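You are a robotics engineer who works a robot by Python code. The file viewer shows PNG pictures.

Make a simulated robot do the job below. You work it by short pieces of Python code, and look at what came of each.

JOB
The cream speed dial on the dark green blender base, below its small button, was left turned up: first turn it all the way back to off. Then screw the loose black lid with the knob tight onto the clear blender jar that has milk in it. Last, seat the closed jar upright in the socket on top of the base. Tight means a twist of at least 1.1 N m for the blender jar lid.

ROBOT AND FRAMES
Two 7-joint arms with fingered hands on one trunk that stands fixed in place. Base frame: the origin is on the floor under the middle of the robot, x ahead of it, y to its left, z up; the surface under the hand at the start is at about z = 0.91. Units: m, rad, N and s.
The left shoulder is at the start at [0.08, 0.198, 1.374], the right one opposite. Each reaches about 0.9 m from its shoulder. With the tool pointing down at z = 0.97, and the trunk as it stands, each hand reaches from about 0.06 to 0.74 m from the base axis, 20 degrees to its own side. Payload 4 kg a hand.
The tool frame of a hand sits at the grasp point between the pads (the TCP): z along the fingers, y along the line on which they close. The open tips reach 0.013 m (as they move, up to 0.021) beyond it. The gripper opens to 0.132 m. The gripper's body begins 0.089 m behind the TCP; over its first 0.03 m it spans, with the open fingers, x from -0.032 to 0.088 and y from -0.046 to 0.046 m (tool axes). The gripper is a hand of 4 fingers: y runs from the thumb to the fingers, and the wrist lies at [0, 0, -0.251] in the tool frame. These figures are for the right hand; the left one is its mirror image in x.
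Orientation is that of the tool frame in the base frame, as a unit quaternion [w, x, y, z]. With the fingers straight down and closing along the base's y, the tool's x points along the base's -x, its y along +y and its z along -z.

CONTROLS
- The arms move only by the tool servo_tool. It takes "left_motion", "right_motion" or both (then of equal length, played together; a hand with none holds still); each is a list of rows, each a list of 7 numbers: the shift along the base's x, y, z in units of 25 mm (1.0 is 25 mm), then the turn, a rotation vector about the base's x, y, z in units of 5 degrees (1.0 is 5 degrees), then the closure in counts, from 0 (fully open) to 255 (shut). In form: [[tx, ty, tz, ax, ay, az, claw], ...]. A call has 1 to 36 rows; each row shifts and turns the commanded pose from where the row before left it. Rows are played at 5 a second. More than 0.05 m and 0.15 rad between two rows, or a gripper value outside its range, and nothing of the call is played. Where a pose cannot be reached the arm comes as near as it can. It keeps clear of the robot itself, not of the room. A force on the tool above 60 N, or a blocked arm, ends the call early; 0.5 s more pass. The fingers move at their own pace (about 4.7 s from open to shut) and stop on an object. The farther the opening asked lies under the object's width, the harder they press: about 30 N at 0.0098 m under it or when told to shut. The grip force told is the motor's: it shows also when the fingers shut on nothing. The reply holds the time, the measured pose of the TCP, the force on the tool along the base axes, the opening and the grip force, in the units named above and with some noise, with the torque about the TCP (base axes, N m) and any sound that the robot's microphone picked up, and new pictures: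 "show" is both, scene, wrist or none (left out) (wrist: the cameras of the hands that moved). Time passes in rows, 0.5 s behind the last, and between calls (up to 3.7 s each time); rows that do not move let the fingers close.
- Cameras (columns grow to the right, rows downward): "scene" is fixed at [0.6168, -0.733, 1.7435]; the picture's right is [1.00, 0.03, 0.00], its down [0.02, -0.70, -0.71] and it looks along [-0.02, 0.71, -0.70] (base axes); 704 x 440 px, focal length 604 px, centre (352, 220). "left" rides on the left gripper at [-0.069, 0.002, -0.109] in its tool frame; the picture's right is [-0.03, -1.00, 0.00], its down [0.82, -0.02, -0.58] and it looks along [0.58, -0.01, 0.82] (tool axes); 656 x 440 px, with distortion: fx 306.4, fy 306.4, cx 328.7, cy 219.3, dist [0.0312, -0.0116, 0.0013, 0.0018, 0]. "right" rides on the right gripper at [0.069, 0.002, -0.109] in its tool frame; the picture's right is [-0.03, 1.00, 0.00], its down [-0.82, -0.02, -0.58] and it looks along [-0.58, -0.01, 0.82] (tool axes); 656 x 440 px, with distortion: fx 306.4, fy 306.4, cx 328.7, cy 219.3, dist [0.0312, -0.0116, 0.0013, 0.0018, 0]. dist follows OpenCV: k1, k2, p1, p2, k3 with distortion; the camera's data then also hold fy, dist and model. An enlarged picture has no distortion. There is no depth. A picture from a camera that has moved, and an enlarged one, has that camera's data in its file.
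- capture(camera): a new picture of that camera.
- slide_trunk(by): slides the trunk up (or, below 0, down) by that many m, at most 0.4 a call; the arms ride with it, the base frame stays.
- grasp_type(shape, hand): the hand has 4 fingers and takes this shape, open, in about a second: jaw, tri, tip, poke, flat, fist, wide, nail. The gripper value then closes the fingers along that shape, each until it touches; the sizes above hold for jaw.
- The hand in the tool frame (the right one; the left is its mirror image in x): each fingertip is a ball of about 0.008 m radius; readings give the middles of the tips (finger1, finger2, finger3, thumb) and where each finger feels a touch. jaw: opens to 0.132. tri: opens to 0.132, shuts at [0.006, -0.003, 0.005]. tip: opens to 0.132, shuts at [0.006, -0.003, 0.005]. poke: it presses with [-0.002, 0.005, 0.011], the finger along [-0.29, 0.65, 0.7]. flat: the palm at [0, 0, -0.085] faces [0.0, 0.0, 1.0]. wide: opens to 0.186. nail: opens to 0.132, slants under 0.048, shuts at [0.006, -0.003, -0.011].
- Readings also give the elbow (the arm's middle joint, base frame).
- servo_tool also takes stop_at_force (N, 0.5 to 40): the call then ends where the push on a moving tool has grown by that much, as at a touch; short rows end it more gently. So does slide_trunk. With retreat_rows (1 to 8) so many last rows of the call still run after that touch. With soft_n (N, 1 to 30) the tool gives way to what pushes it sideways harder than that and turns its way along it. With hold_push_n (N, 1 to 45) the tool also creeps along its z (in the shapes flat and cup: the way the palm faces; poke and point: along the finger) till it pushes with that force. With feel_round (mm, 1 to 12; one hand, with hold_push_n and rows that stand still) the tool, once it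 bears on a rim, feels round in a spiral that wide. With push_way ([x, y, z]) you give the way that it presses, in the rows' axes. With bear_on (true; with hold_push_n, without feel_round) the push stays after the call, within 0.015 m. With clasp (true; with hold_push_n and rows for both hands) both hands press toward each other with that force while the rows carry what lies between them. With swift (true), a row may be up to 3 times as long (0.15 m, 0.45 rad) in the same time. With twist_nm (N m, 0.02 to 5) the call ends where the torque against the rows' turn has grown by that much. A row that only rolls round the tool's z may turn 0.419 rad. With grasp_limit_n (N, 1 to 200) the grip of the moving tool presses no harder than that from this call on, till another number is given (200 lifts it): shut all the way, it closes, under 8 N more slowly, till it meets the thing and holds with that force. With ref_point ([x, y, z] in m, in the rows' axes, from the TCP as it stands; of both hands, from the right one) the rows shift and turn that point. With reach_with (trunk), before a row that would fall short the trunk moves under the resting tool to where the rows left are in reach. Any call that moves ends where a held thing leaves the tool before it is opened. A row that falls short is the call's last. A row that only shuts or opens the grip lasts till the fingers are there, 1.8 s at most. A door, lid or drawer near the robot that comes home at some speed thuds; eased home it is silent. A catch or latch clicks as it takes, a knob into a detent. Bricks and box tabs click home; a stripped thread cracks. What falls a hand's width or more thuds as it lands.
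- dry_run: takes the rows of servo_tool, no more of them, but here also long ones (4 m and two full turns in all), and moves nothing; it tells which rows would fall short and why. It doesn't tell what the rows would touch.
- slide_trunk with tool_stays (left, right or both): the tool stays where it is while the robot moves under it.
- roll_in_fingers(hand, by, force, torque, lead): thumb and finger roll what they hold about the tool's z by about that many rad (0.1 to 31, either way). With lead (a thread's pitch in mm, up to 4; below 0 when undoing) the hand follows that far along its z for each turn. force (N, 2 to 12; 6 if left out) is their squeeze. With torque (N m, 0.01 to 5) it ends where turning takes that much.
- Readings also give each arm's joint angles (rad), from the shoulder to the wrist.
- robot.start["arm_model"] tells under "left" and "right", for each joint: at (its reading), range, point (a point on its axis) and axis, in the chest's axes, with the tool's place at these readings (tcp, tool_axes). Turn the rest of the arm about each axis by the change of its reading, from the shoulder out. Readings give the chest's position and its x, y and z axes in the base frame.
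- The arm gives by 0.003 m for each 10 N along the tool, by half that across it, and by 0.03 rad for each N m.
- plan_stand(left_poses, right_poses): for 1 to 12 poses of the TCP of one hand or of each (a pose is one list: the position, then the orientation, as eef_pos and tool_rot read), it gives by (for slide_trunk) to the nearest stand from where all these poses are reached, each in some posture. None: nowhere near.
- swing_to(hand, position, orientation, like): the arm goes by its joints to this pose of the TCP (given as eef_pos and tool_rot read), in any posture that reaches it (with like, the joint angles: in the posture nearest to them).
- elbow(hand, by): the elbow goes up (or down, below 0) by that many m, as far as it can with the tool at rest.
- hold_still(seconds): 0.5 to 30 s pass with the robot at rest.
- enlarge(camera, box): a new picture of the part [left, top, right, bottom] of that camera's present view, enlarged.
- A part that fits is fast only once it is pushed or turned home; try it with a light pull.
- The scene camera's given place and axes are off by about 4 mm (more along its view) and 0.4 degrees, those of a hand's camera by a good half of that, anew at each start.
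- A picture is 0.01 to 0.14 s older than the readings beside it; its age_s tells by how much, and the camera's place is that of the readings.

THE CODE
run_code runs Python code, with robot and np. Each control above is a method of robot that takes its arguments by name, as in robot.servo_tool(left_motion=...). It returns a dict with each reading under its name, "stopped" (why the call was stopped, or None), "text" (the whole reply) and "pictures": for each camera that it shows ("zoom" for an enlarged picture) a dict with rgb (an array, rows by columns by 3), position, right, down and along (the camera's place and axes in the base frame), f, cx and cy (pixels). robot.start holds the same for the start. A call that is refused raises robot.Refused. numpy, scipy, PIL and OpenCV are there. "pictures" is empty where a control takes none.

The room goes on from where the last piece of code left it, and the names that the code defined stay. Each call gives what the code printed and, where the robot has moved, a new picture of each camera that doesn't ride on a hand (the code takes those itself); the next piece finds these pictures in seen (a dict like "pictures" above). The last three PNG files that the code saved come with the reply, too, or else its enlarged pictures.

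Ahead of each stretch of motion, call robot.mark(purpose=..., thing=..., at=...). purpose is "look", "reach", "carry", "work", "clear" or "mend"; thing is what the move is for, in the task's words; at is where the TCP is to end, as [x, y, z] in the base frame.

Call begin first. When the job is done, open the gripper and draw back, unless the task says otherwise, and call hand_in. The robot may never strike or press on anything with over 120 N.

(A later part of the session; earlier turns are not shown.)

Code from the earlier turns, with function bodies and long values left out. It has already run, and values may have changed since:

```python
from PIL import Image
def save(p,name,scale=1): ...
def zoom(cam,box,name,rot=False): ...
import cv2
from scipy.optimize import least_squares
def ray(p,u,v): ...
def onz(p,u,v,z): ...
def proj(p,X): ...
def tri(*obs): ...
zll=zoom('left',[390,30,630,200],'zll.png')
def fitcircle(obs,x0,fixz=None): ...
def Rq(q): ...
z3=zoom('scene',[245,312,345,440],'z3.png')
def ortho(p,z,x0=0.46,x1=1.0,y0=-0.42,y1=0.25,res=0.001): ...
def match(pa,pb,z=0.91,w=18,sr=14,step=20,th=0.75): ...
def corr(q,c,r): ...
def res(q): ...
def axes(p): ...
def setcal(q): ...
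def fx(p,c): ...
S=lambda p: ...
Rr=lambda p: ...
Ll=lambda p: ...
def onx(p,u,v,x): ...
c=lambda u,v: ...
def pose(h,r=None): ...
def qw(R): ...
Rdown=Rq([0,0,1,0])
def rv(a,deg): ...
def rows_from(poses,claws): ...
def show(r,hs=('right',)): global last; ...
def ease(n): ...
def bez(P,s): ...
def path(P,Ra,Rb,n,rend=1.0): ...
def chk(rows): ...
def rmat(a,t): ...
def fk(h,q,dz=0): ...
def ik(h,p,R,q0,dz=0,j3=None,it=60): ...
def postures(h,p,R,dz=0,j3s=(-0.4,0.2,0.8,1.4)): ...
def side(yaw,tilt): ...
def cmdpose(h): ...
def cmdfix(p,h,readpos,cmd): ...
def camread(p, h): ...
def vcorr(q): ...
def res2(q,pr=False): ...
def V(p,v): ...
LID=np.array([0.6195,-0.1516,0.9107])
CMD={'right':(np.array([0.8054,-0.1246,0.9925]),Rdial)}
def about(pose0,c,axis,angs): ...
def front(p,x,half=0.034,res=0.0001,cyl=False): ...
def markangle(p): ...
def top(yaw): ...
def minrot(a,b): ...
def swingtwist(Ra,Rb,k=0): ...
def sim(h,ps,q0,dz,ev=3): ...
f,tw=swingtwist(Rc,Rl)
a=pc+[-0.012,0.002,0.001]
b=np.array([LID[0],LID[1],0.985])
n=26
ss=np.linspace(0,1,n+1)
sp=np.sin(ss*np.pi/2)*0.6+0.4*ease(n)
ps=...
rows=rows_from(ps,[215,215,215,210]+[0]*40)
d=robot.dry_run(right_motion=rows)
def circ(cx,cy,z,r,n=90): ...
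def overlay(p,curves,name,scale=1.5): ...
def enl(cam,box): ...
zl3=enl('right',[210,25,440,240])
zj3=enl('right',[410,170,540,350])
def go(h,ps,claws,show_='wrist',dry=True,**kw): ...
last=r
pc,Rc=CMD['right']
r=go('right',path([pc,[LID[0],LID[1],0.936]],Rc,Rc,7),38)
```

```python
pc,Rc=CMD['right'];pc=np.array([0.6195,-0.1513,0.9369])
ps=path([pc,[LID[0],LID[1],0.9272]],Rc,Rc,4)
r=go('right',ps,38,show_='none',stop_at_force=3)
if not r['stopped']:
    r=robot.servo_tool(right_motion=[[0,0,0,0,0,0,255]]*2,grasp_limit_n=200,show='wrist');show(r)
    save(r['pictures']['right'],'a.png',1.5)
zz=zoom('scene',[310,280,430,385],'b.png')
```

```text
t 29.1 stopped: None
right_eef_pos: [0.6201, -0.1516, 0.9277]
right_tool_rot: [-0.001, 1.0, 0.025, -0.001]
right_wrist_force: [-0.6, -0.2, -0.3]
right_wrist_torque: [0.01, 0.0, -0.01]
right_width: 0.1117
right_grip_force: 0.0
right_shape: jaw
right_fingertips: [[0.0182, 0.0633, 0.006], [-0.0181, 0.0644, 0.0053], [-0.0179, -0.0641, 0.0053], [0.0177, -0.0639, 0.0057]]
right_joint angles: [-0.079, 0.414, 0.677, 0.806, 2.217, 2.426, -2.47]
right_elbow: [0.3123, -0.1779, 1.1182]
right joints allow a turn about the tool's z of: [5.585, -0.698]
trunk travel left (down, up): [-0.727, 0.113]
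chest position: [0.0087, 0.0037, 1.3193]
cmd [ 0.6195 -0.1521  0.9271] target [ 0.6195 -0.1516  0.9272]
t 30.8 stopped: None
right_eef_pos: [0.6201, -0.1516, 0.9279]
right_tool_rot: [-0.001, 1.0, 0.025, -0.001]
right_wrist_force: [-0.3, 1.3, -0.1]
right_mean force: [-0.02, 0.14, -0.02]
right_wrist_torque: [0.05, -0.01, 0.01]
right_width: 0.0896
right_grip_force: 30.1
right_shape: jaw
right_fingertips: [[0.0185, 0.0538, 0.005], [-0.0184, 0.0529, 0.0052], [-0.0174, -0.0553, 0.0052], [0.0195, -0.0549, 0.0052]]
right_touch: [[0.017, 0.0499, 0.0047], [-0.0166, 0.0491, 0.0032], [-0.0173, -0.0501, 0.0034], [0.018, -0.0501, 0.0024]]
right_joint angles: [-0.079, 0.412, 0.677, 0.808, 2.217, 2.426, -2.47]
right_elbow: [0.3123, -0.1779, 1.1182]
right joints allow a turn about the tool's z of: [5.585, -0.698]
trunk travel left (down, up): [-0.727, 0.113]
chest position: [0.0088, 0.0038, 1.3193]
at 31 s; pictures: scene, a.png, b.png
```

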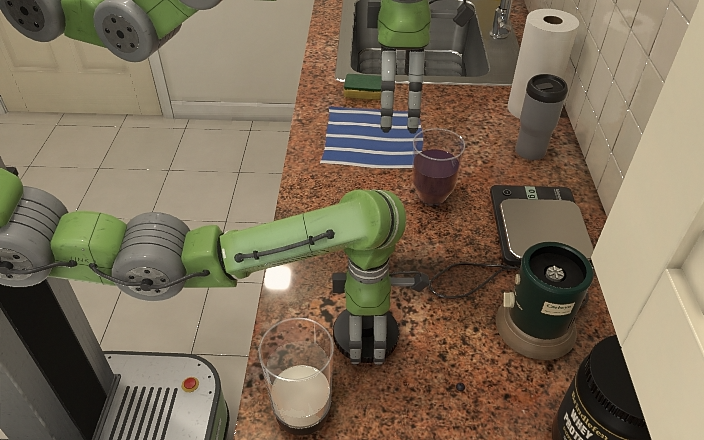

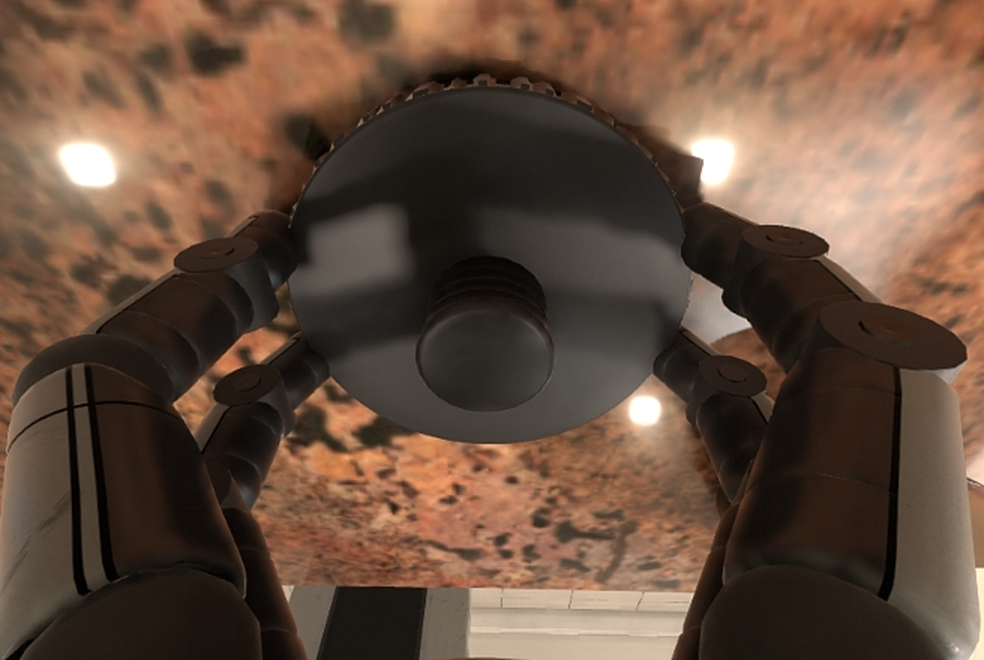

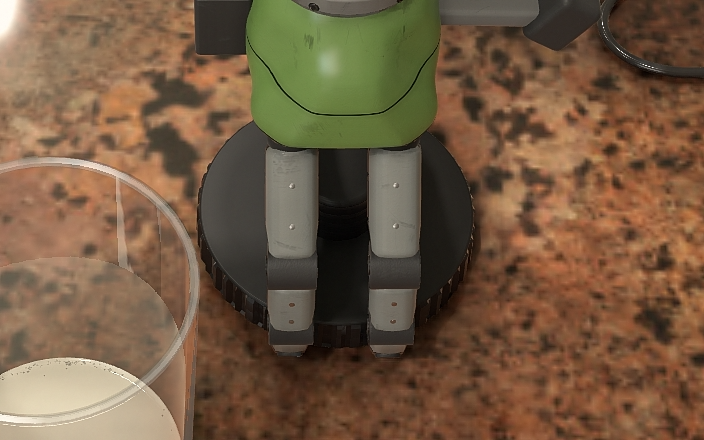

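```python
zlid_grip=enl('right',[170,40,490,310]);grip_pose=CMD['right']
robot.mark(purpose='carry',thing='black lid with the knob',at=[0.527,-0.287,1.078])
r=robot.slide_trunk(by=0.10);show(r,('right','left'))
CMD['right']=(cmdpose('right'),CMD['right'][1]);CMD['left']=(cmdpose('left'),Rdown);print(CMD['right'][0],CMD['left'][0])
pr4=robot.capture(camera='right')['pictures']['right'];save(pr4,'a.png',1.5)
zl4=zoom('left',[390,20,630,190],'b.png')
```

```text
t 32.5 stopped: None
left_eef_pos: [0.6574, 0.0283, 1.3622]
left_tool_rot: [-0.001, 0.0, 1.0, -0.002]
left_wrist_force: [-0.1, 0.3, -0.4]
left_wrist_torque: [-0.01, -0.03, 0.01]
left_width: 0.132
left_grip_force: 0.0
left_shape: jaw
left_fingertips: [[-0.0183, 0.0747, 0.0052], [0.0177, 0.0736, 0.0054], [0.0189, -0.0739, 0.0053], [-0.0185, -0.0736, 0.0049]]
left_joint angles: [-0.298, 1.51, 0.504, 0.031, 1.918, 2.78, -2.494]
left_elbow: [0.3714, 0.1085, 1.5099]
right_eef_pos: [0.6198, -0.152, 1.027]
right_tool_rot: [-0.001, 1.0, 0.025, -0.001]
right_wrist_force: [-0.5, -0.3, -0.9]
right_wrist_torque: [-0.05, -0.02, -0.01]
right_width: 0.0894
right_grip_force: 30.0
right_shape: jaw
right_fingertips: [[0.0185, 0.0538, 0.005], [-0.0184, 0.0529, 0.0052], [-0.0174, -0.0553, 0.0052], [0.0195, -0.0549, 0.0052]]
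right_touch: [[0.0164, 0.0503, 0.0046], [-0.0171, 0.0491, 0.0042], [-0.0168, -0.0504, 0.0043], [0.0182, -0.0518, 0.0034]]
right_joint angles: [-0.079, 0.401, 0.716, 0.771, 2.227, 2.412, -2.461]
right_elbow: [0.3119, -0.1795, 1.2187]
trunk travel left (down, up): [-0.827, 0.013]
chest position: [0.0106, 0.0048, 1.416]
[ 0.6193 -0.1522  1.0271] [0.653  0.0268 1.3622]
at 33 s; pictures: scene, a.png, b.png
```

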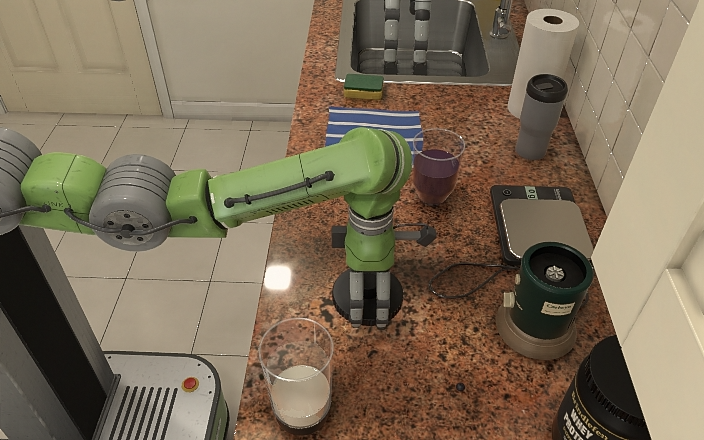

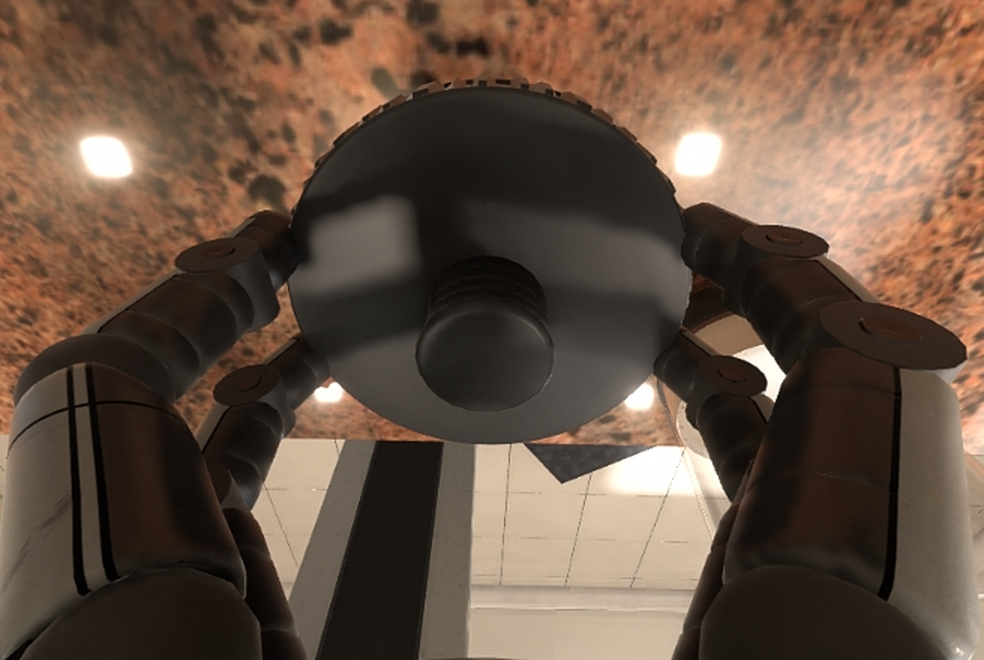

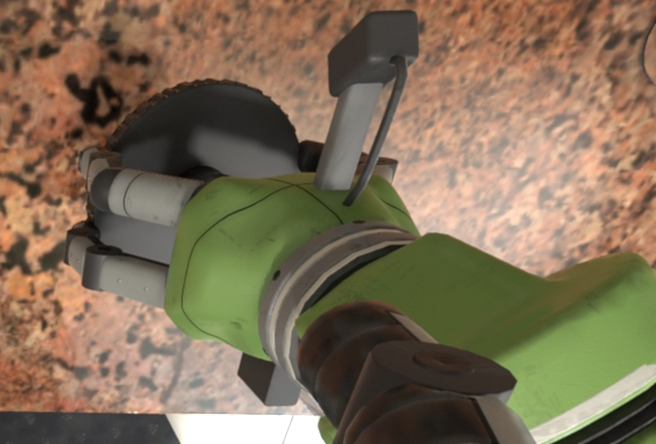

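```python
sc15=lambda L:[(u/1.5,v/1.5) for u,v in L]
obs={'rim':[(S(z3),[(227,125),(240,75),(285,35),(355,19),(420,32),(468,72),(484,120),(472,172),(425,219),(355,239),(285,224),(243,180)]),(V(zll,'l0'),[(487,326),(520,322),(550,331),(573,351),(584,378)])],
 'ctop':[(S(z3),[(282,355),(310,384),(340,396),(375,400),(420,389),(455,364),(468,341)]),(V(zll,'l0'),[(276,320),(285,290),(310,262),(345,247),(375,244)]),(Rr(zj3),sc15([(420,455),(435,405),(470,360),(510,328)]))],
 'cbot':[(S(z3),[(292,385),(320,411),(375,423),(425,411),(458,384)]),(V(zll,'l0'),[(264,310),(272,280),(295,252),(330,236),(360,233)]),(Rr(zj3),sc15([(393,355),(403,310),(435,265),(480,230),(650,178)]))]}
def resj(q):
    out=[]
    for k,key in enumerate(obs):
        for p,pts in obs[key]:
            for u_,v_ in pts:
                X=onz(p,u_,v_,q[2+2*k]);out.append(np.hypot(X[0]-q[0],X[1]-q[1])-q[3+2*k])
    return out
s=least_squares(resj,[0.527,-0.287,1.07,0.049,0.94,0.044,0.915,0.043]);print(s.x,np.std(s.fun));qj=s.x
cs=[circ(qj[0],qj[1],qj[2+2*k],qj[3+2*k]) for k in range(3)]
overlay(S(z3),cs,'a.png');overlay(V(zll,'l0'),cs,'b.png');overlay(Rr(zj3),cs,'c.png')
```

```text
[ 0.5277 -0.2903  1.0744  0.0486  0.938   0.0426  0.9125  0.0405] 0.0010694472395014636
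at 33 s; pictures: a.png, b.png, c.png
```

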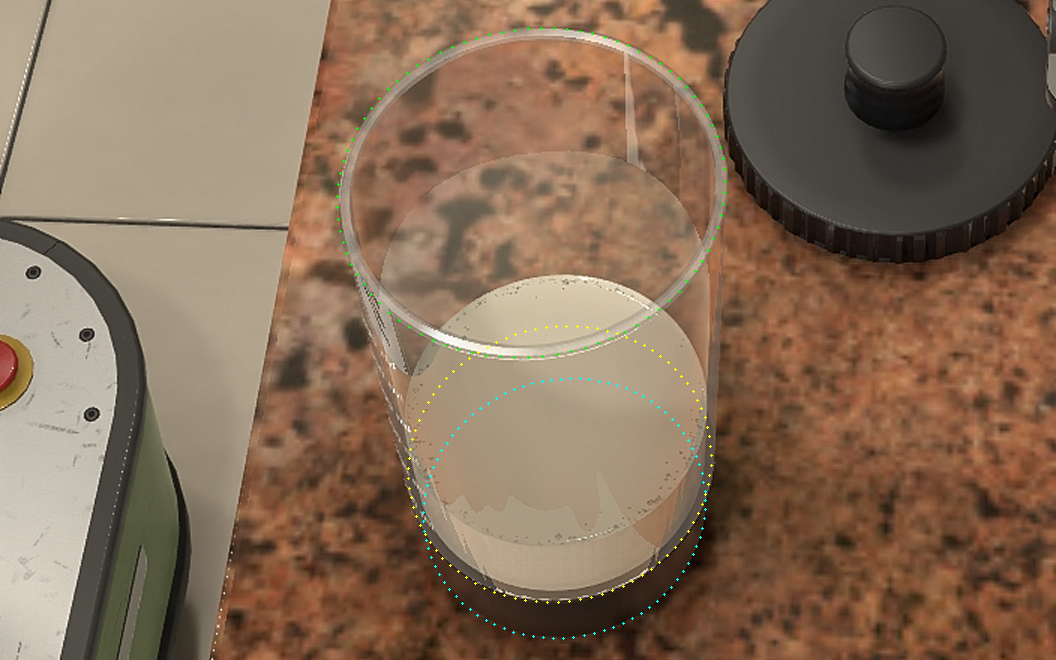

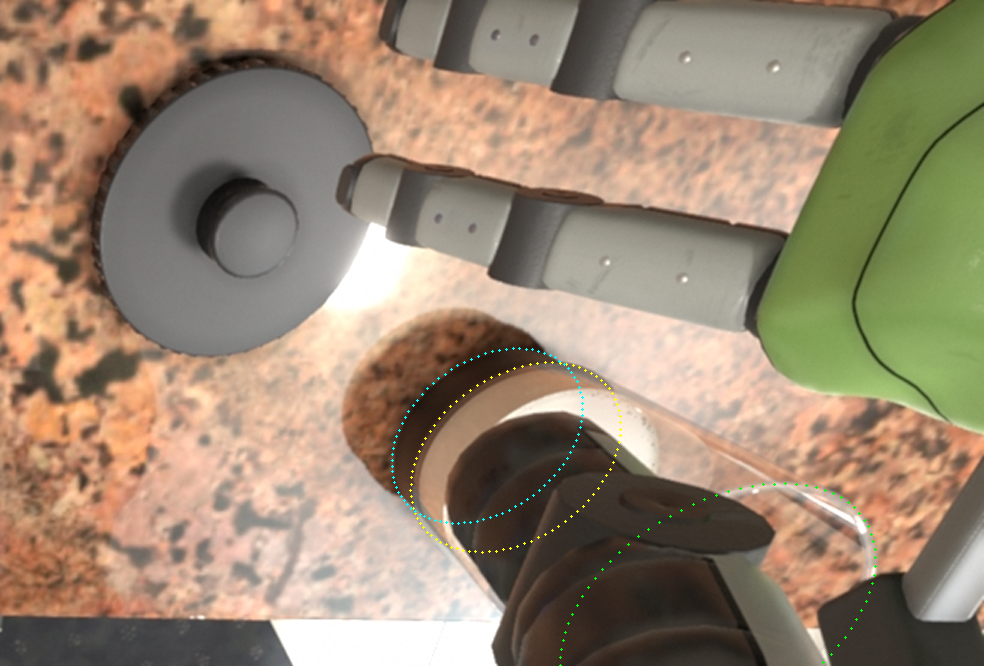

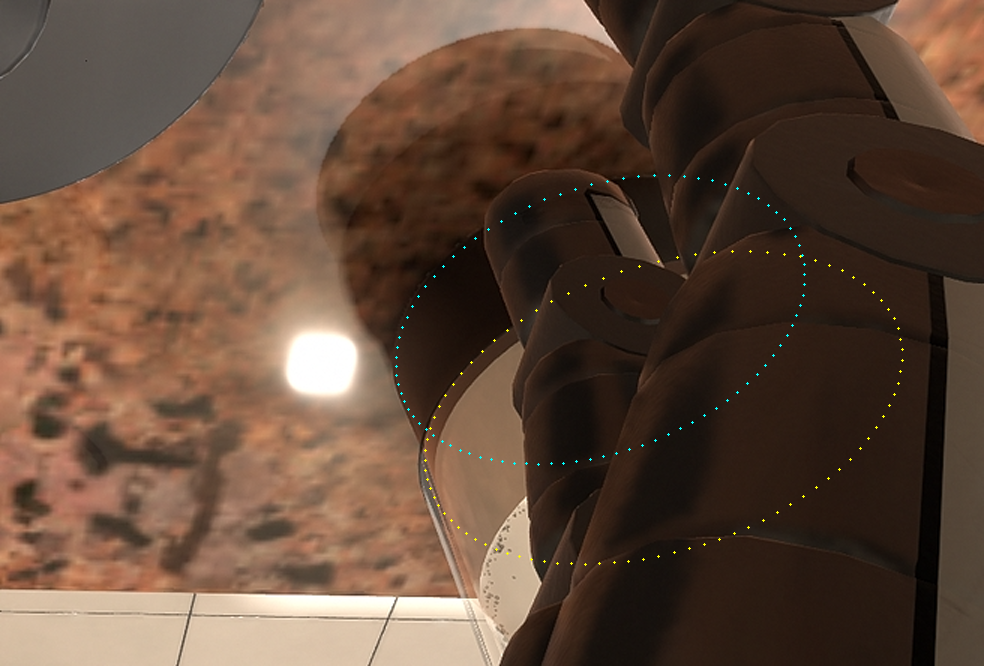

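```python
JAR=np.array([0.5277,-0.2903,0.9107]);DZ=0.04
pR,RR_=CMD['right'];pL,RL_=CMD['left']
YL=-42
RLh=side(YL,3);hold=np.array([JAR[0],JAR[1],0.974]);preL=hold-0.07*RLh.apply([0,0,1])
postures('left',preL,RLh,DZ,(0.0,0.5));postures('left',hold,RLh,DZ,(0.0,0.5))
n=30
over=np.array([JAR[0],JAR[1],1.108])
psR=path([pR,pR+[0,0,0.09],over+[0.045,0.068,0.025],over],RR_,top(183),16);psR+= [psR[-1]]*(n-16)
psL=[(bez([pL,pL+[-0.04,0.0,-0.20],preL+[0.0,0.11,0.02],preL],s),side(YL*s**2,90-87*min(1,1-(1-s)**1.3))) for s in ease(n)]
print(chk(rows_from(psL,[0]*n)),chk(rows_from(psR,[0]*n)))
oL=sim('left',psL,last['left_joint angles'],DZ,2);oR=sim('right',psR[:17],last['right_joint angles'],DZ,2)
print(robot.dry_run(left_motion=rows_from(psL+[(hold,RLh)],[0]*40),right_motion=rows_from(psR+[psR[-1]],[255]*40))['text'])
```

```text
[-0.95  0.03  0.    1.38 -1.98 -0.28 -2.58] elbow [0.117 0.164 1.076]
    [-0.94  0.03  0.    1.38  1.02  0.28  0.43] elbow [0.117 0.164 1.076]
    [-0.95 -0.19  0.5   1.03 -2.19 -0.32 -2.33] elbow [0.12  0.158 1.097]
    [-0.94 -0.19  0.5   1.03  0.79  0.32  0.65] elbow [0.12  0.158 1.097]
    [-0.91  0.26  0.    1.06 -2.31 -0.3  -2.22] elbow [0.165 0.104 1.096]
    [-0.91  0.26  0.    1.06  0.67  0.3   0.77] elbow [0.165 0.104 1.096]
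    [-0.91  0.07  0.5   0.66 -2.48 -0.38 -2.01] elbow [0.172 0.095 1.122]
    [-0.91  0.07  0.5   0.66  0.47  0.38  0.94] elbow [0.172 0.096 1.122]
(30, np.float64(0.027738801462444715), np.float64(0.08409517301721826)) (30, np.float64(0.018648299069088072), np.float64(2.7755575615628907e-17))
0 [-0.3   1.49  0.53  0.03  1.87  2.84 -2.55] 0.0001 tcp [0.653 0.027 1.362] wr [0.653 0.027 1.614] el [0.379 0.112 1.503]
2 [-0.31  1.3   0.76  0.05  1.85  2.84 -2.55] 0.0 tcp [0.65  0.027 1.347] wr [0.637 0.027 1.598] el [0.369 0.112 1.475]
4 [-0.33  1.03  1.    0.15  1.85  2.81 -2.52] 0.0 tcp [0.644 0.025 1.323] wr [0.612 0.025 1.572] el [0.354 0.112 1.43 ]
6 [-0.36  0.72  1.17  0.37  1.86  2.75 -2.47] 0.0 tcp [0.634 0.02  1.291] wr [0.576 0.021 1.535] el [0.332 0.111 1.371]
8 [-0.4   0.42  1.21  0.7   1.92  2.62 -2.36] 0.0 tcp [0.621 0.011 1.252] wr [0.531 0.013 1.487] el [0.305 0.11  1.304]
10 [-0.47  0.17  1.14  1.06  2.01  2.41 -2.19] 0.0 tcp [ 0.604 -0.004  1.21 ] wr [0.481 0.002 1.429] el [0.268 0.111 1.236]
12 [-0.56 -0.02  0.99  1.37  2.13  2.13 -1.97] 0.0 tcp [ 0.583 -0.025  1.166] wr [ 0.428 -0.011  1.363] el [0.221 0.119 1.178]
14 [-0.66 -0.17  0.82  1.57  2.21  1.79 -1.73] 0.0 tcp [ 0.561 -0.052  1.123] wr [ 0.378 -0.024  1.293] el [0.171 0.137 1.134]
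16 [-0.77 -0.25  0.66  1.67  2.25  1.44 -1.47] 0.0 tcp [ 0.538 -0.083  1.083] wr [ 0.335 -0.037  1.224] el [0.131 0.161 1.108]
18 [-0.86 -0.28  0.51  1.67  2.21  1.12 -1.21] 0.0 tcp [ 0.518 -0.115  1.05 ] wr [ 0.302 -0.048  1.16 ] el [0.107 0.18  1.094]
20 [-0.93 -0.26  0.38  1.62  2.11  0.86 -0.94] 0.0 tcp [ 0.501 -0.147  1.024] wr [ 0.281 -0.057  1.105] el [0.098 0.189 1.087]
22 [-0.97 -0.2   0.26  1.55  1.94  0.65 -0.66] 0.0001 tcp [ 0.489 -0.177  1.004] wr [ 0.272 -0.063  1.061] el [0.098 0.189 1.081]
24 [-0.98 -0.12  0.15  1.5   1.73  0.49 -0.36] 0.0001 tcp [ 0.481 -0.202  0.991] wr [ 0.272 -0.068  1.029] el [0.102 0.183 1.077]
26 [-0.97 -0.03  0.03  1.46  1.47  0.38 -0.06] 0.0 tcp [ 0.477 -0.221  0.983] wr [ 0.277 -0.072  1.008] el [0.107 0.175 1.075]
28 [-0.96  0.04 -0.05  1.44  1.22  0.31  0.23] 0.0 tcp [ 0.476 -0.235  0.979] wr [ 0.284 -0.074  0.996] el [0.113 0.168 1.075]
30 [-0.95  0.08 -0.1   1.43  1.05  0.27  0.41] 0.0001 tcp [ 0.476 -0.244  0.978] wr [ 0.289 -0.076  0.991] el [0.116 0.164 1.075]
0 [-0.08  0.39  0.74  0.77  2.21  2.43 -2.48] 0.0001 tcp [ 0.619 -0.152  1.027] wr [ 0.619 -0.152  1.278] el [ 0.32  -0.176  1.216]
2 [-0.08  0.39  0.79  0.75  2.17  2.48 -2.52] 0.0 tcp [ 0.619 -0.153  1.043] wr [ 0.619 -0.153  1.294] el [ 0.321 -0.176  1.223]
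4 [-0.07  0.37  0.88  0.71  2.1   2.57 -2.59] 0.0 tcp [ 0.615 -0.158  1.067] wr [ 0.615 -0.158  1.319] el [ 0.32  -0.178  1.236]
6 [-0.04  0.32  1.03  0.65  2.02  2.67 -2.7 ] 0.0 tcp [ 0.606 -0.172  1.093] wr [ 0.606 -0.172  1.344] el [ 0.314 -0.184  1.25 ]
8 [ 0.    0.24  1.19  0.6   1.96  2.74 -2.81] 0.0 tcp [ 0.59  -0.196  1.111] wr [ 0.59  -0.196  1.362] el [ 0.301 -0.195  1.26 ]
10 [ 0.07  0.14  1.34  0.56  1.92  2.78 -2.91] 0.0 tcp [ 0.57  -0.226  1.118] wr [ 0.57  -0.226  1.37 ] el [ 0.282 -0.207  1.264]
12 [ 0.13  0.04  1.44  0.56  1.92  2.78 -2.98] 0.0 tcp [ 0.551 -0.255  1.117] wr [ 0.551 -0.255  1.368] el [ 0.265 -0.217  1.263]
14 [ 0.19 -0.04  1.5   0.57  1.95  2.75 -3.  ] 0.0 tcp [ 0.536 -0.278  1.112] wr [ 0.536 -0.278  1.363] el [ 0.251 -0.224  1.261]
16 [ 0.22 -0.08  1.53  0.56  1.98  2.72 -3.  ] 0.0001 tcp [ 0.528 -0.29   1.108] wr [ 0.528 -0.29   1.359] el [ 0.244 -0.228  1.26 ]
every row is in reach
left fingertips at the last pose, as now bent (base frame): [[0.582, -0.239, 0.991], [0.58, -0.238, 0.955], [0.481, -0.348, 0.955], [0.482, -0.349, 0.991]]
right fingertips at the last pose, as now bent (base frame): [[0.549, -0.343, 1.103], [0.513, -0.344, 1.103], [0.507, -0.236, 1.103], [0.544, -0.234, 1.103]]
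at 33 s; pictures: scene
```

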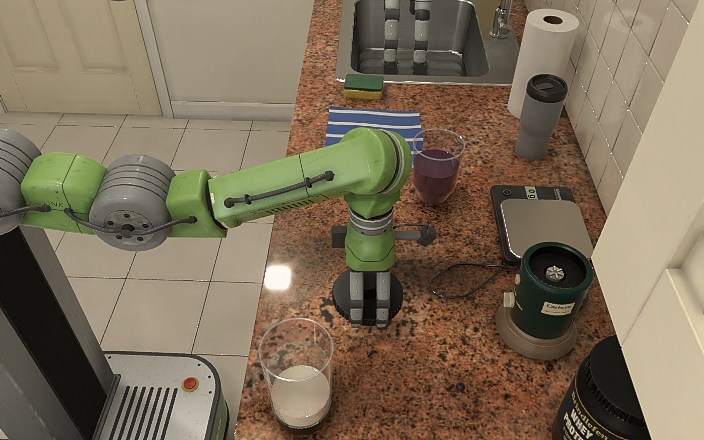

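```python
psR=path([pR,pR+[0,0,0.09],over+[0.045,0.068,0.025],over],RR_,top(175),16);psR+= [psR[-1]]*(n-16)
rl,rr=rows_from(psL,[0]*40),rows_from(psR,[255]*40)
d=robot.dry_run(left_motion=rl,right_motion=rr);print(d['text'])
assert 'every row is in reach' in d['text']
robot.mark(purpose='carry',thing='black lid with the knob',at=[0.528,-0.290,1.108])
r=robot.servo_tool(left_motion=rl,right_motion=rr,show='wrist');show(r,('left','right'))
CMD['right']=psR[-1];CMD['left']=psL[-1];print(cmdpose('right'),cmdpose('left'),preL)
pl5=r['pictures']['left'];pr5=r['pictures']['right']
overlay(Ll(pl5),cs,'a.png');overlay(Rr(pr5),cs,'b.png')
```

```text
every row is in reach
left fingertips at the last pose, as now bent (base frame): [[0.53, -0.193, 0.995], [0.528, -0.191, 0.959], [0.429, -0.301, 0.959], [0.431, -0.302, 0.995]]
right fingertips at the last pose, as now bent (base frame): [[0.541, -0.345, 1.103], [0.505, -0.341, 1.103], [0.515, -0.233, 1.103], [0.552, -0.237, 1.103]]
t 39.7 stopped: None
left_eef_pos: [0.4772, -0.2432, 0.9775]
left_tool_rot: [0.642, 0.26, 0.677, -0.248]
left_wrist_force: [0.1, -0.3, -0.2]
left_wrist_torque: [-0.03, 0.02, -0.01]
left_width: 0.132
left_grip_force: 0.1
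left_shape: jaw
left_fingertips: [[-0.0183, 0.0747, 0.0052], [0.0177, 0.0736, 0.0054], [0.0189, -0.0739, 0.0053], [-0.0185, -0.0736, 0.0049]]
left_joint angles: [-0.934, 0.072, -0.065, 1.384, 0.937, 0.274, 0.515]
left_elbow: [0.1096, 0.1576, 1.0809]
right_eef_pos: [0.5279, -0.2894, 1.108]
right_tool_rot: [0.0, 0.999, -0.044, -0.002]
right_wrist_force: [-0.1, -0.2, -0.4]
right_wrist_torque: [0.01, -0.01, 0.01]
right_width: 0.0894
right_grip_force: 30.0
right_shape: jaw
right_fingertips: [[0.0185, 0.0538, 0.005], [-0.0184, 0.0529, 0.0052], [-0.0174, -0.0553, 0.0052], [0.0195, -0.0549, 0.0052]]
right_touch: [[0.0169, 0.0507, 0.0048], [-0.0177, 0.0494, 0.0041], [-0.017, -0.0502, 0.0055], [0.0181, -0.0502, 0.0036]]
right_joint angles: [0.215, -0.077, 1.585, 0.464, 2.084, 2.595, -2.758]
right_elbow: [0.2349, -0.2302, 1.2773]
left joints allow a turn about the tool's z of: [3.84, -2.443]
right joints allow a turn about the tool's z of: [5.934, -0.349]
trunk travel left (down, up): [-0.827, 0.013]
chest position: [0.0073, 0.0039, 1.4186]
[ 0.5276 -0.2898  1.1082] [ 0.4755 -0.2434  0.9772] [ 0.4758 -0.2435  0.9777]
at 40 s; pictures: scene, a.png, b.png
```

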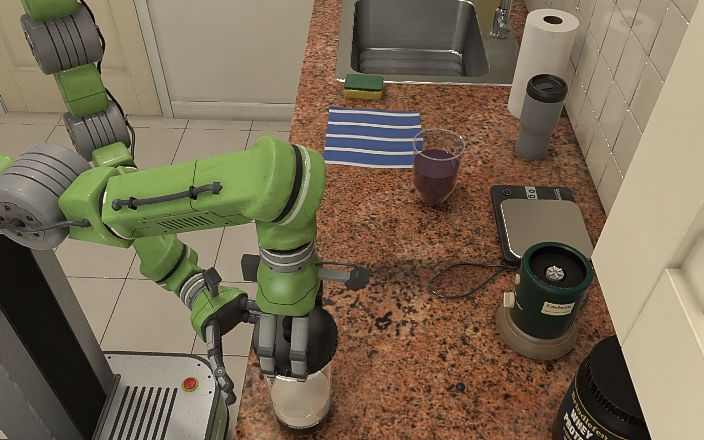

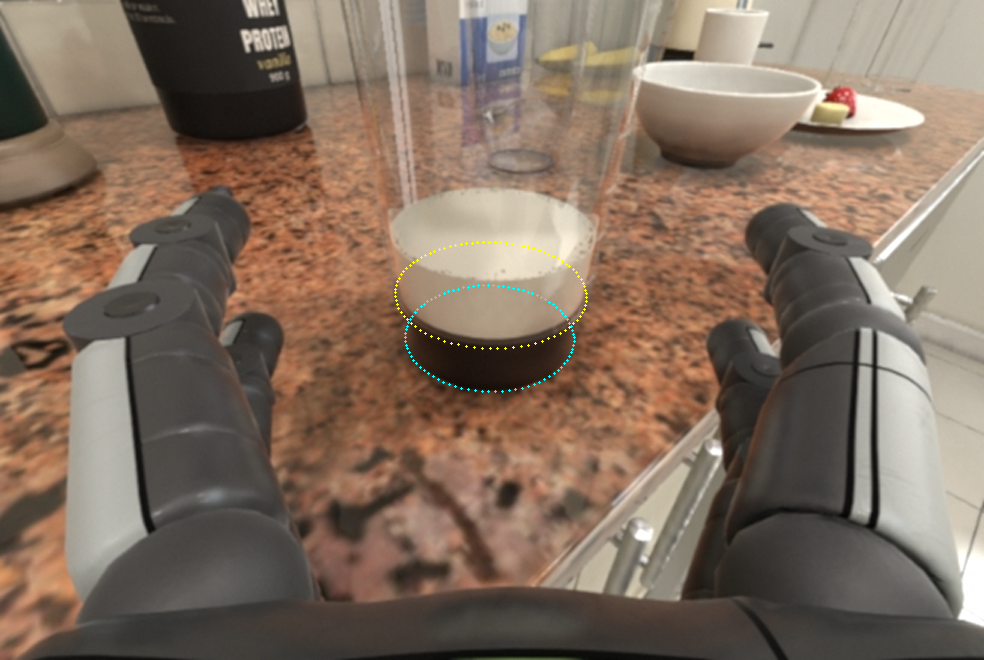

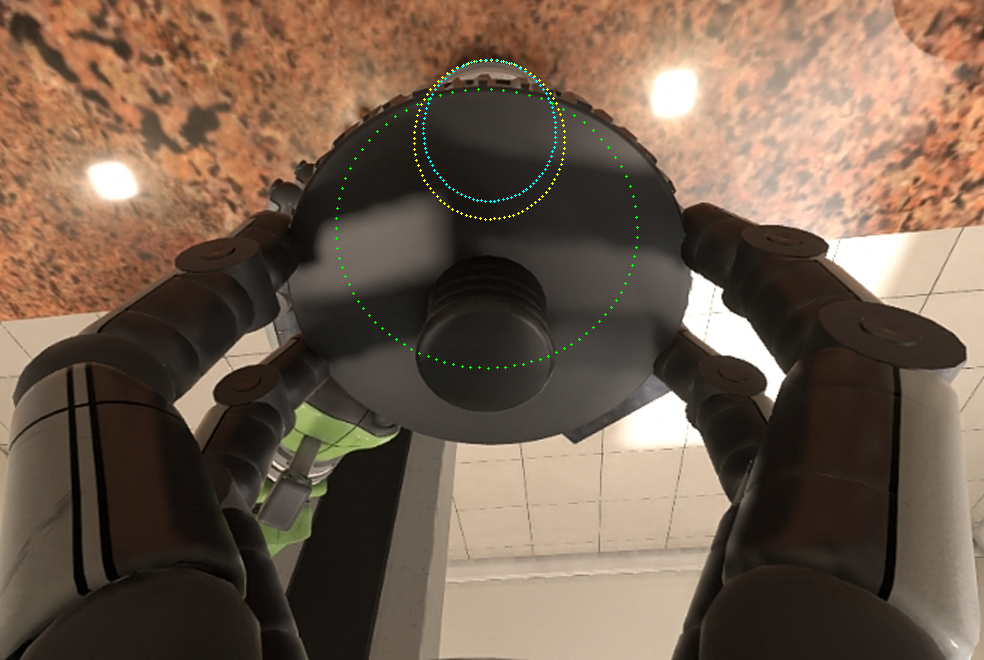

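```python
zl5=enl('left',[210,100,450,280]);overlay(Ll(zl5),cs,'a.png')
robot.mark(purpose='reach',thing='clear blender jar',at=[float(v) for v in hold])
pc,Rc=CMD['left']
r=go('left',path([pc,hold],Rc,Rc,8),[0,0,0,15,30,45,55,55],show_='wrist')
if not r['stopped']:
    r=robot.servo_tool(left_motion=[[0,0,0,0,0,0,255]]*2,show='wrist');show(r,('left',))
overlay(Ll(r['pictures']['left']),cs,'b.png')
zs6=enl('scene',[200,290,380,440]);overlay(S(zs6),cs,'c.png')
```

```text
t 41.8 stopped: None
left_eef_pos: [0.5289, -0.2905, 0.9737]
left_tool_rot: [0.642, 0.26, 0.678, -0.247]
left_wrist_force: [0.4, -0.4, 0.7]
left_wrist_torque: [0.01, 0.01, -0.01]
left_width: 0.1025
left_grip_force: 0.1
left_shape: jaw
left_fingertips: [[-0.0186, 0.0558, 0.0065], [0.0173, 0.0562, 0.0062], [0.0177, -0.0562, 0.0063], [-0.0182, -0.0586, 0.0057]]
left_joint angles: [-0.899, 0.346, -0.145, 1.112, 0.602, 0.305, 0.836]
left_elbow: [0.1599, 0.1, 1.101]
left joints allow a turn about the tool's z of: [4.014, -2.094]
trunk travel left (down, up): [-0.827, 0.013]
chest position: [0.0076, 0.0036, 1.4186]
cmd [ 0.5274 -0.2906  0.9729] target [ 0.5277 -0.2903  0.974 ]
t 43.7 stopped: None
left_eef_pos: [0.5287, -0.2907, 0.9736]
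left_tool_rot: [0.644, 0.259, 0.677, -0.246]
left_wrist_force: [0.3, -0.2, 0.5]
left_mean force: [0.36, -0.17, -0.13]
left_wrist_torque: [-0.04, -0.05, 0.01]
left_width: 0.0775
left_grip_force: 30.4
left_shape: jaw
left_fingertips: [[-0.0182, 0.0487, 0.0057], [0.0178, 0.0471, 0.0049], [0.0175, -0.0458, 0.0053], [-0.0175, -0.048, 0.0043]]
left_touch: [[-0.0192, 0.0441, 0.0045], [0.0186, 0.0429, 0.0057], [0.0176, -0.0423, 0.0022], [-0.0191, -0.0436, -0.0009]]
left_joint angles: [-0.899, 0.346, -0.145, 1.11, 0.597, 0.309, 0.84]
left_elbow: [0.1599, 0.1, 1.101]
left joints allow a turn about the tool's z of: [4.014, -2.094]
trunk travel left (down, up): [-0.827, 0.013]
chest position: [0.0077, 0.0034, 1.4186]
at 44 s; pictures: scene, a.png, b.png, c.png
```

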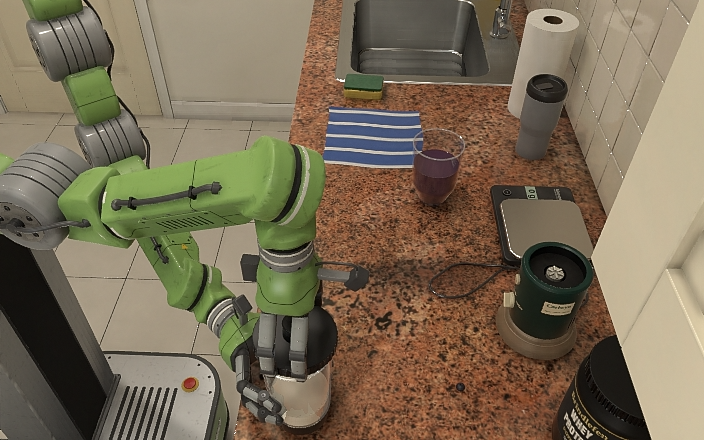

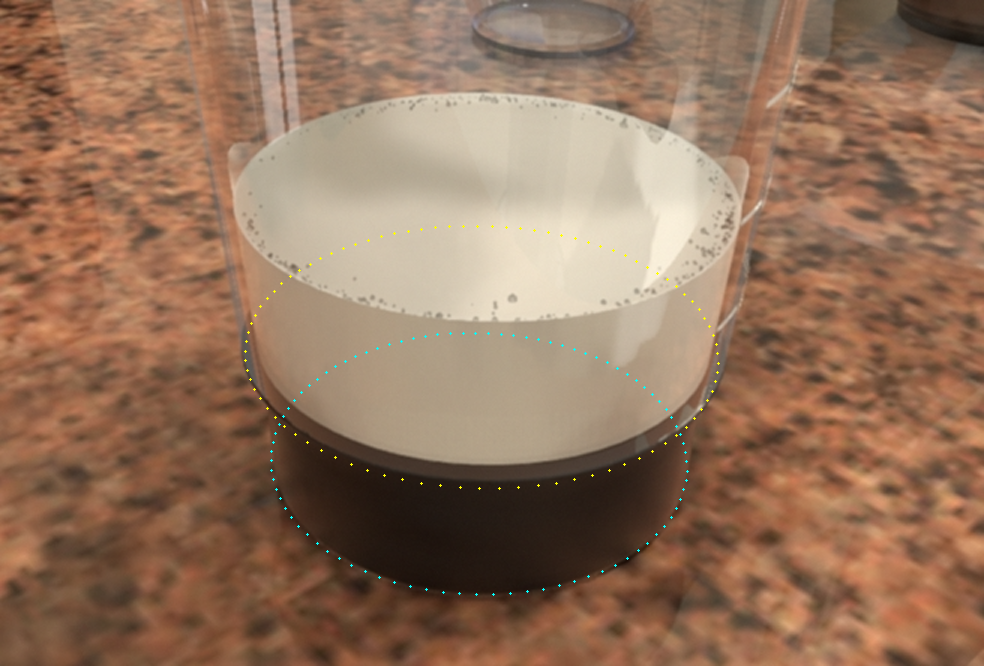

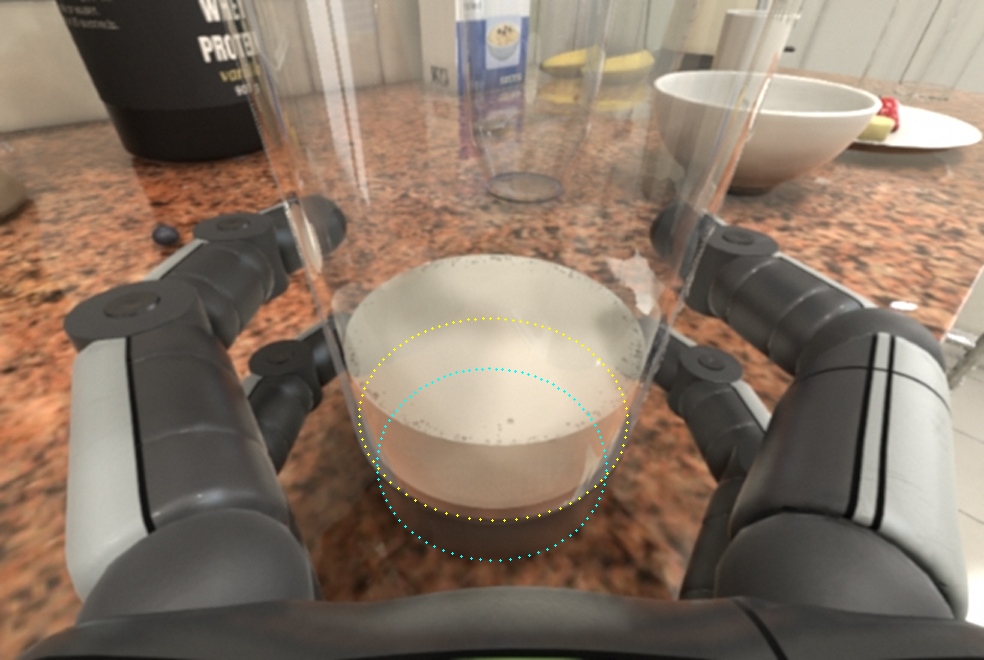

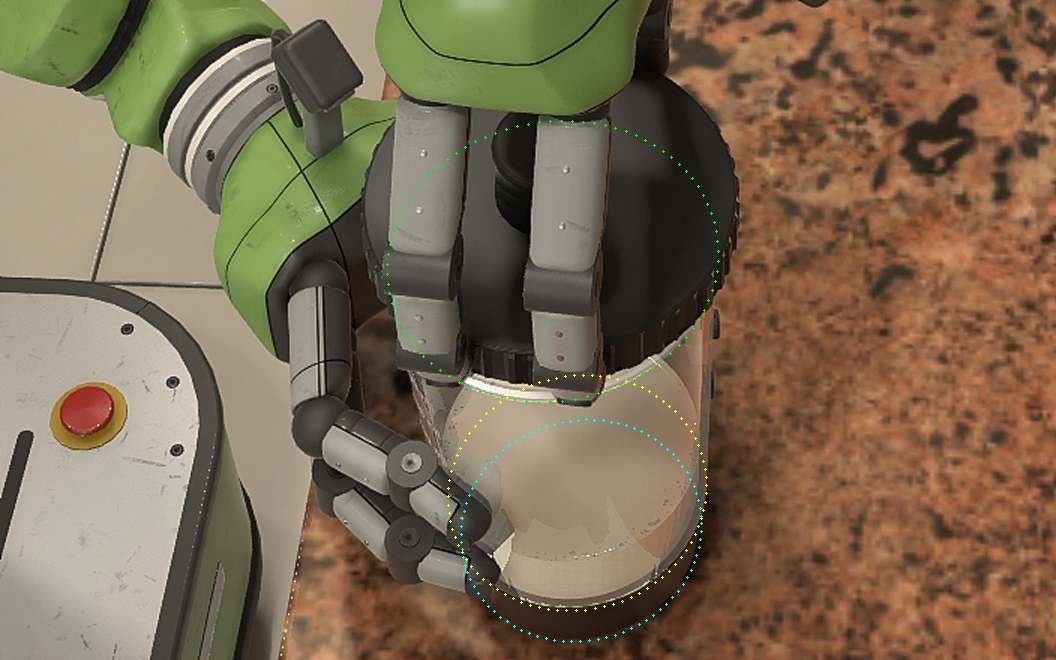

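```python
zs7=enl('scene',[240,295,350,390])
lc=[circ(JAR[0],JAR[1],1.1062,0.053),circ(JAR[0],JAR[1],1.0925,0.054),cs[0]]
overlay(S(zs7),lc,'a.png')
zr7=enl('right',[170,40,490,310]);overlay(Rr(zr7),lc[:2]+[circ(JAR[0],JAR[1],1.129,0.0161),cs[2]],'b.png')
```

```text
at 44 s; pictures: a.png, b.png
```

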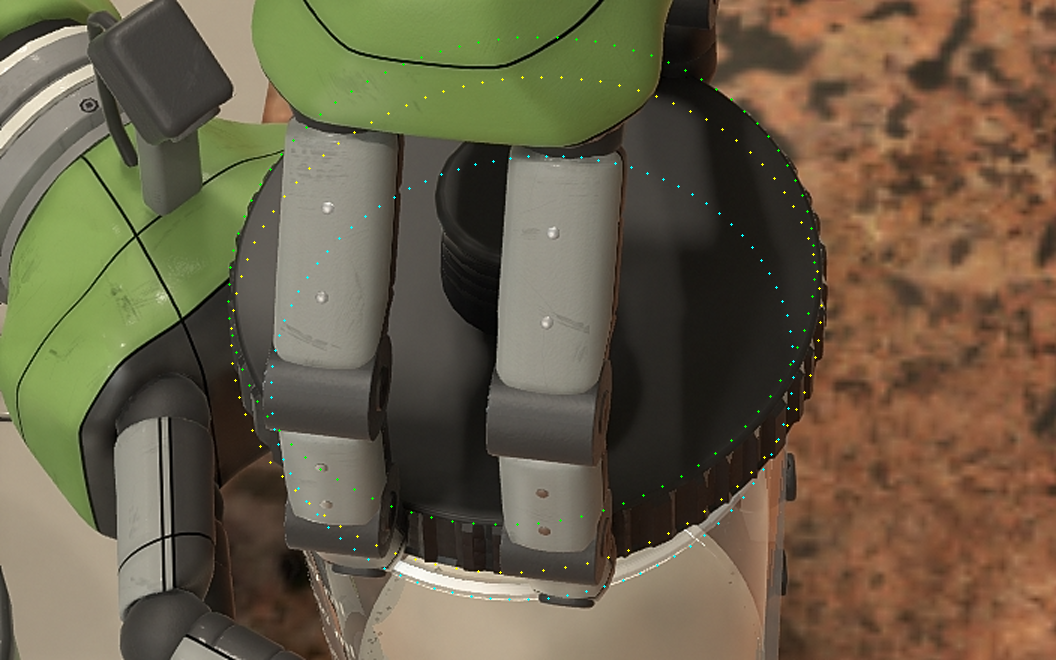

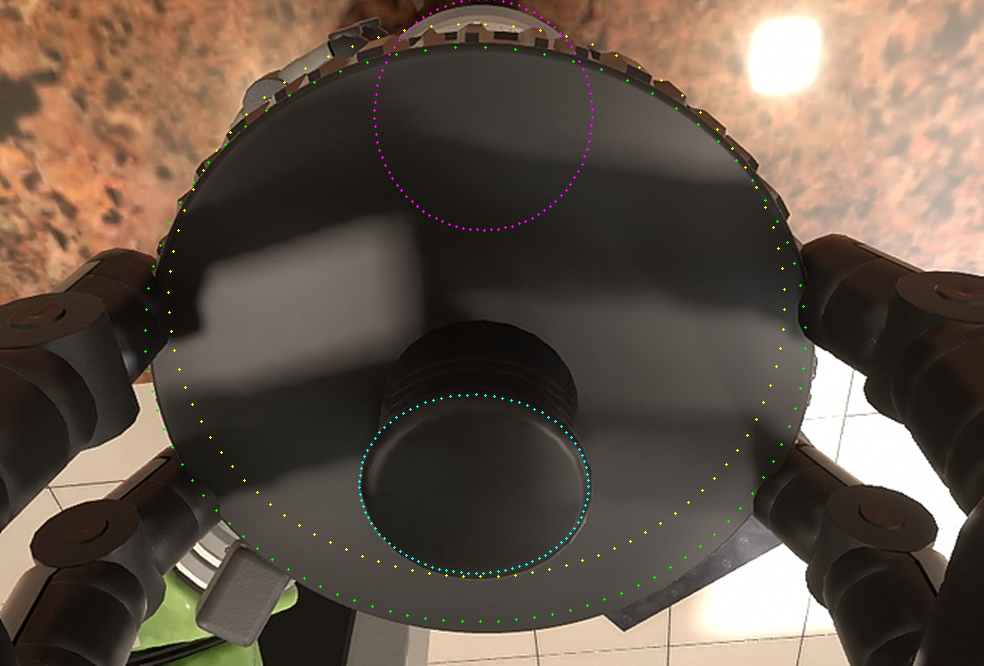

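```python
robot.mark(purpose='carry',thing='black lid with the knob',at=[0.5275,-0.2906,1.083])
pc,Rc=CMD['right']
ps=[(pc,Rc)]+[(np.array([0.5275,-0.2906,z_]),Rc) for z_ in [1.104,1.099,1.095,1.092,1.090,1.0885,1.087,1.0855,1.084,1.0825,1.081,1.0795,1.078,1.0765]]
r=go('right',ps,255,stop_at_force=5);print(r['left_wrist_force'],r['left_wrist_torque'])
zs7=enl('scene',[240,295,350,390]);overlay(S(zs7),[cs[0]],'a.png')
save(r['pictures']['right'],'b.png',1.5)
```

```text
t 45.8 stopped: stopped in row 8 (right hand): the force on the tool changed by as much as was asked; the commanded pose now lies on the row's line, as far along as the tool got
right_eef_pos: [0.5285, -0.2907, 1.0913]
right_tool_rot: [-0.003, 0.999, -0.043, -0.002]
right_wrist_force: [0.7, 0.1, 1.5]
right_wrist_torque: [0.06, 0.01, -0.02]
right_width: 0.0895
right_grip_force: 29.9
right_shape: jaw
right_fingertips: [[0.0185, 0.0538, 0.005], [-0.0184, 0.0529, 0.0052], [-0.0174, -0.0553, 0.0052], [0.0177, -0.0549, 0.0053]]
right_touch: [[0.0172, 0.05, 0.0044], [-0.0175, 0.0488, 0.0041], [-0.017, -0.0498, 0.0047], [0.0184, -0.0502, 0.0033]]
right_joint angles: [0.216, -0.093, 1.534, 0.515, 2.122, 2.553, -2.723]
right_elbow: [0.2357, -0.2301, 1.2652]
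right joints allow a turn about the tool's z of: [5.934, -0.349]
trunk travel left (down, up): [-0.826, 0.014]
chest position: [0.0075, 0.0036, 1.4186]
stopped in row 8 (right hand): the force on the tool changed by as much as was asked; the commanded pose now lies on the row's line, as far along as the tool got
cmd [ 0.5276 -0.2904  1.0912] target [ 0.5275 -0.2906  1.0765]
[0.4, -0.3, 0.1] [-0.06, -0.08, 0.0]
at 46 s; pictures: scene, a.png, b.png
```

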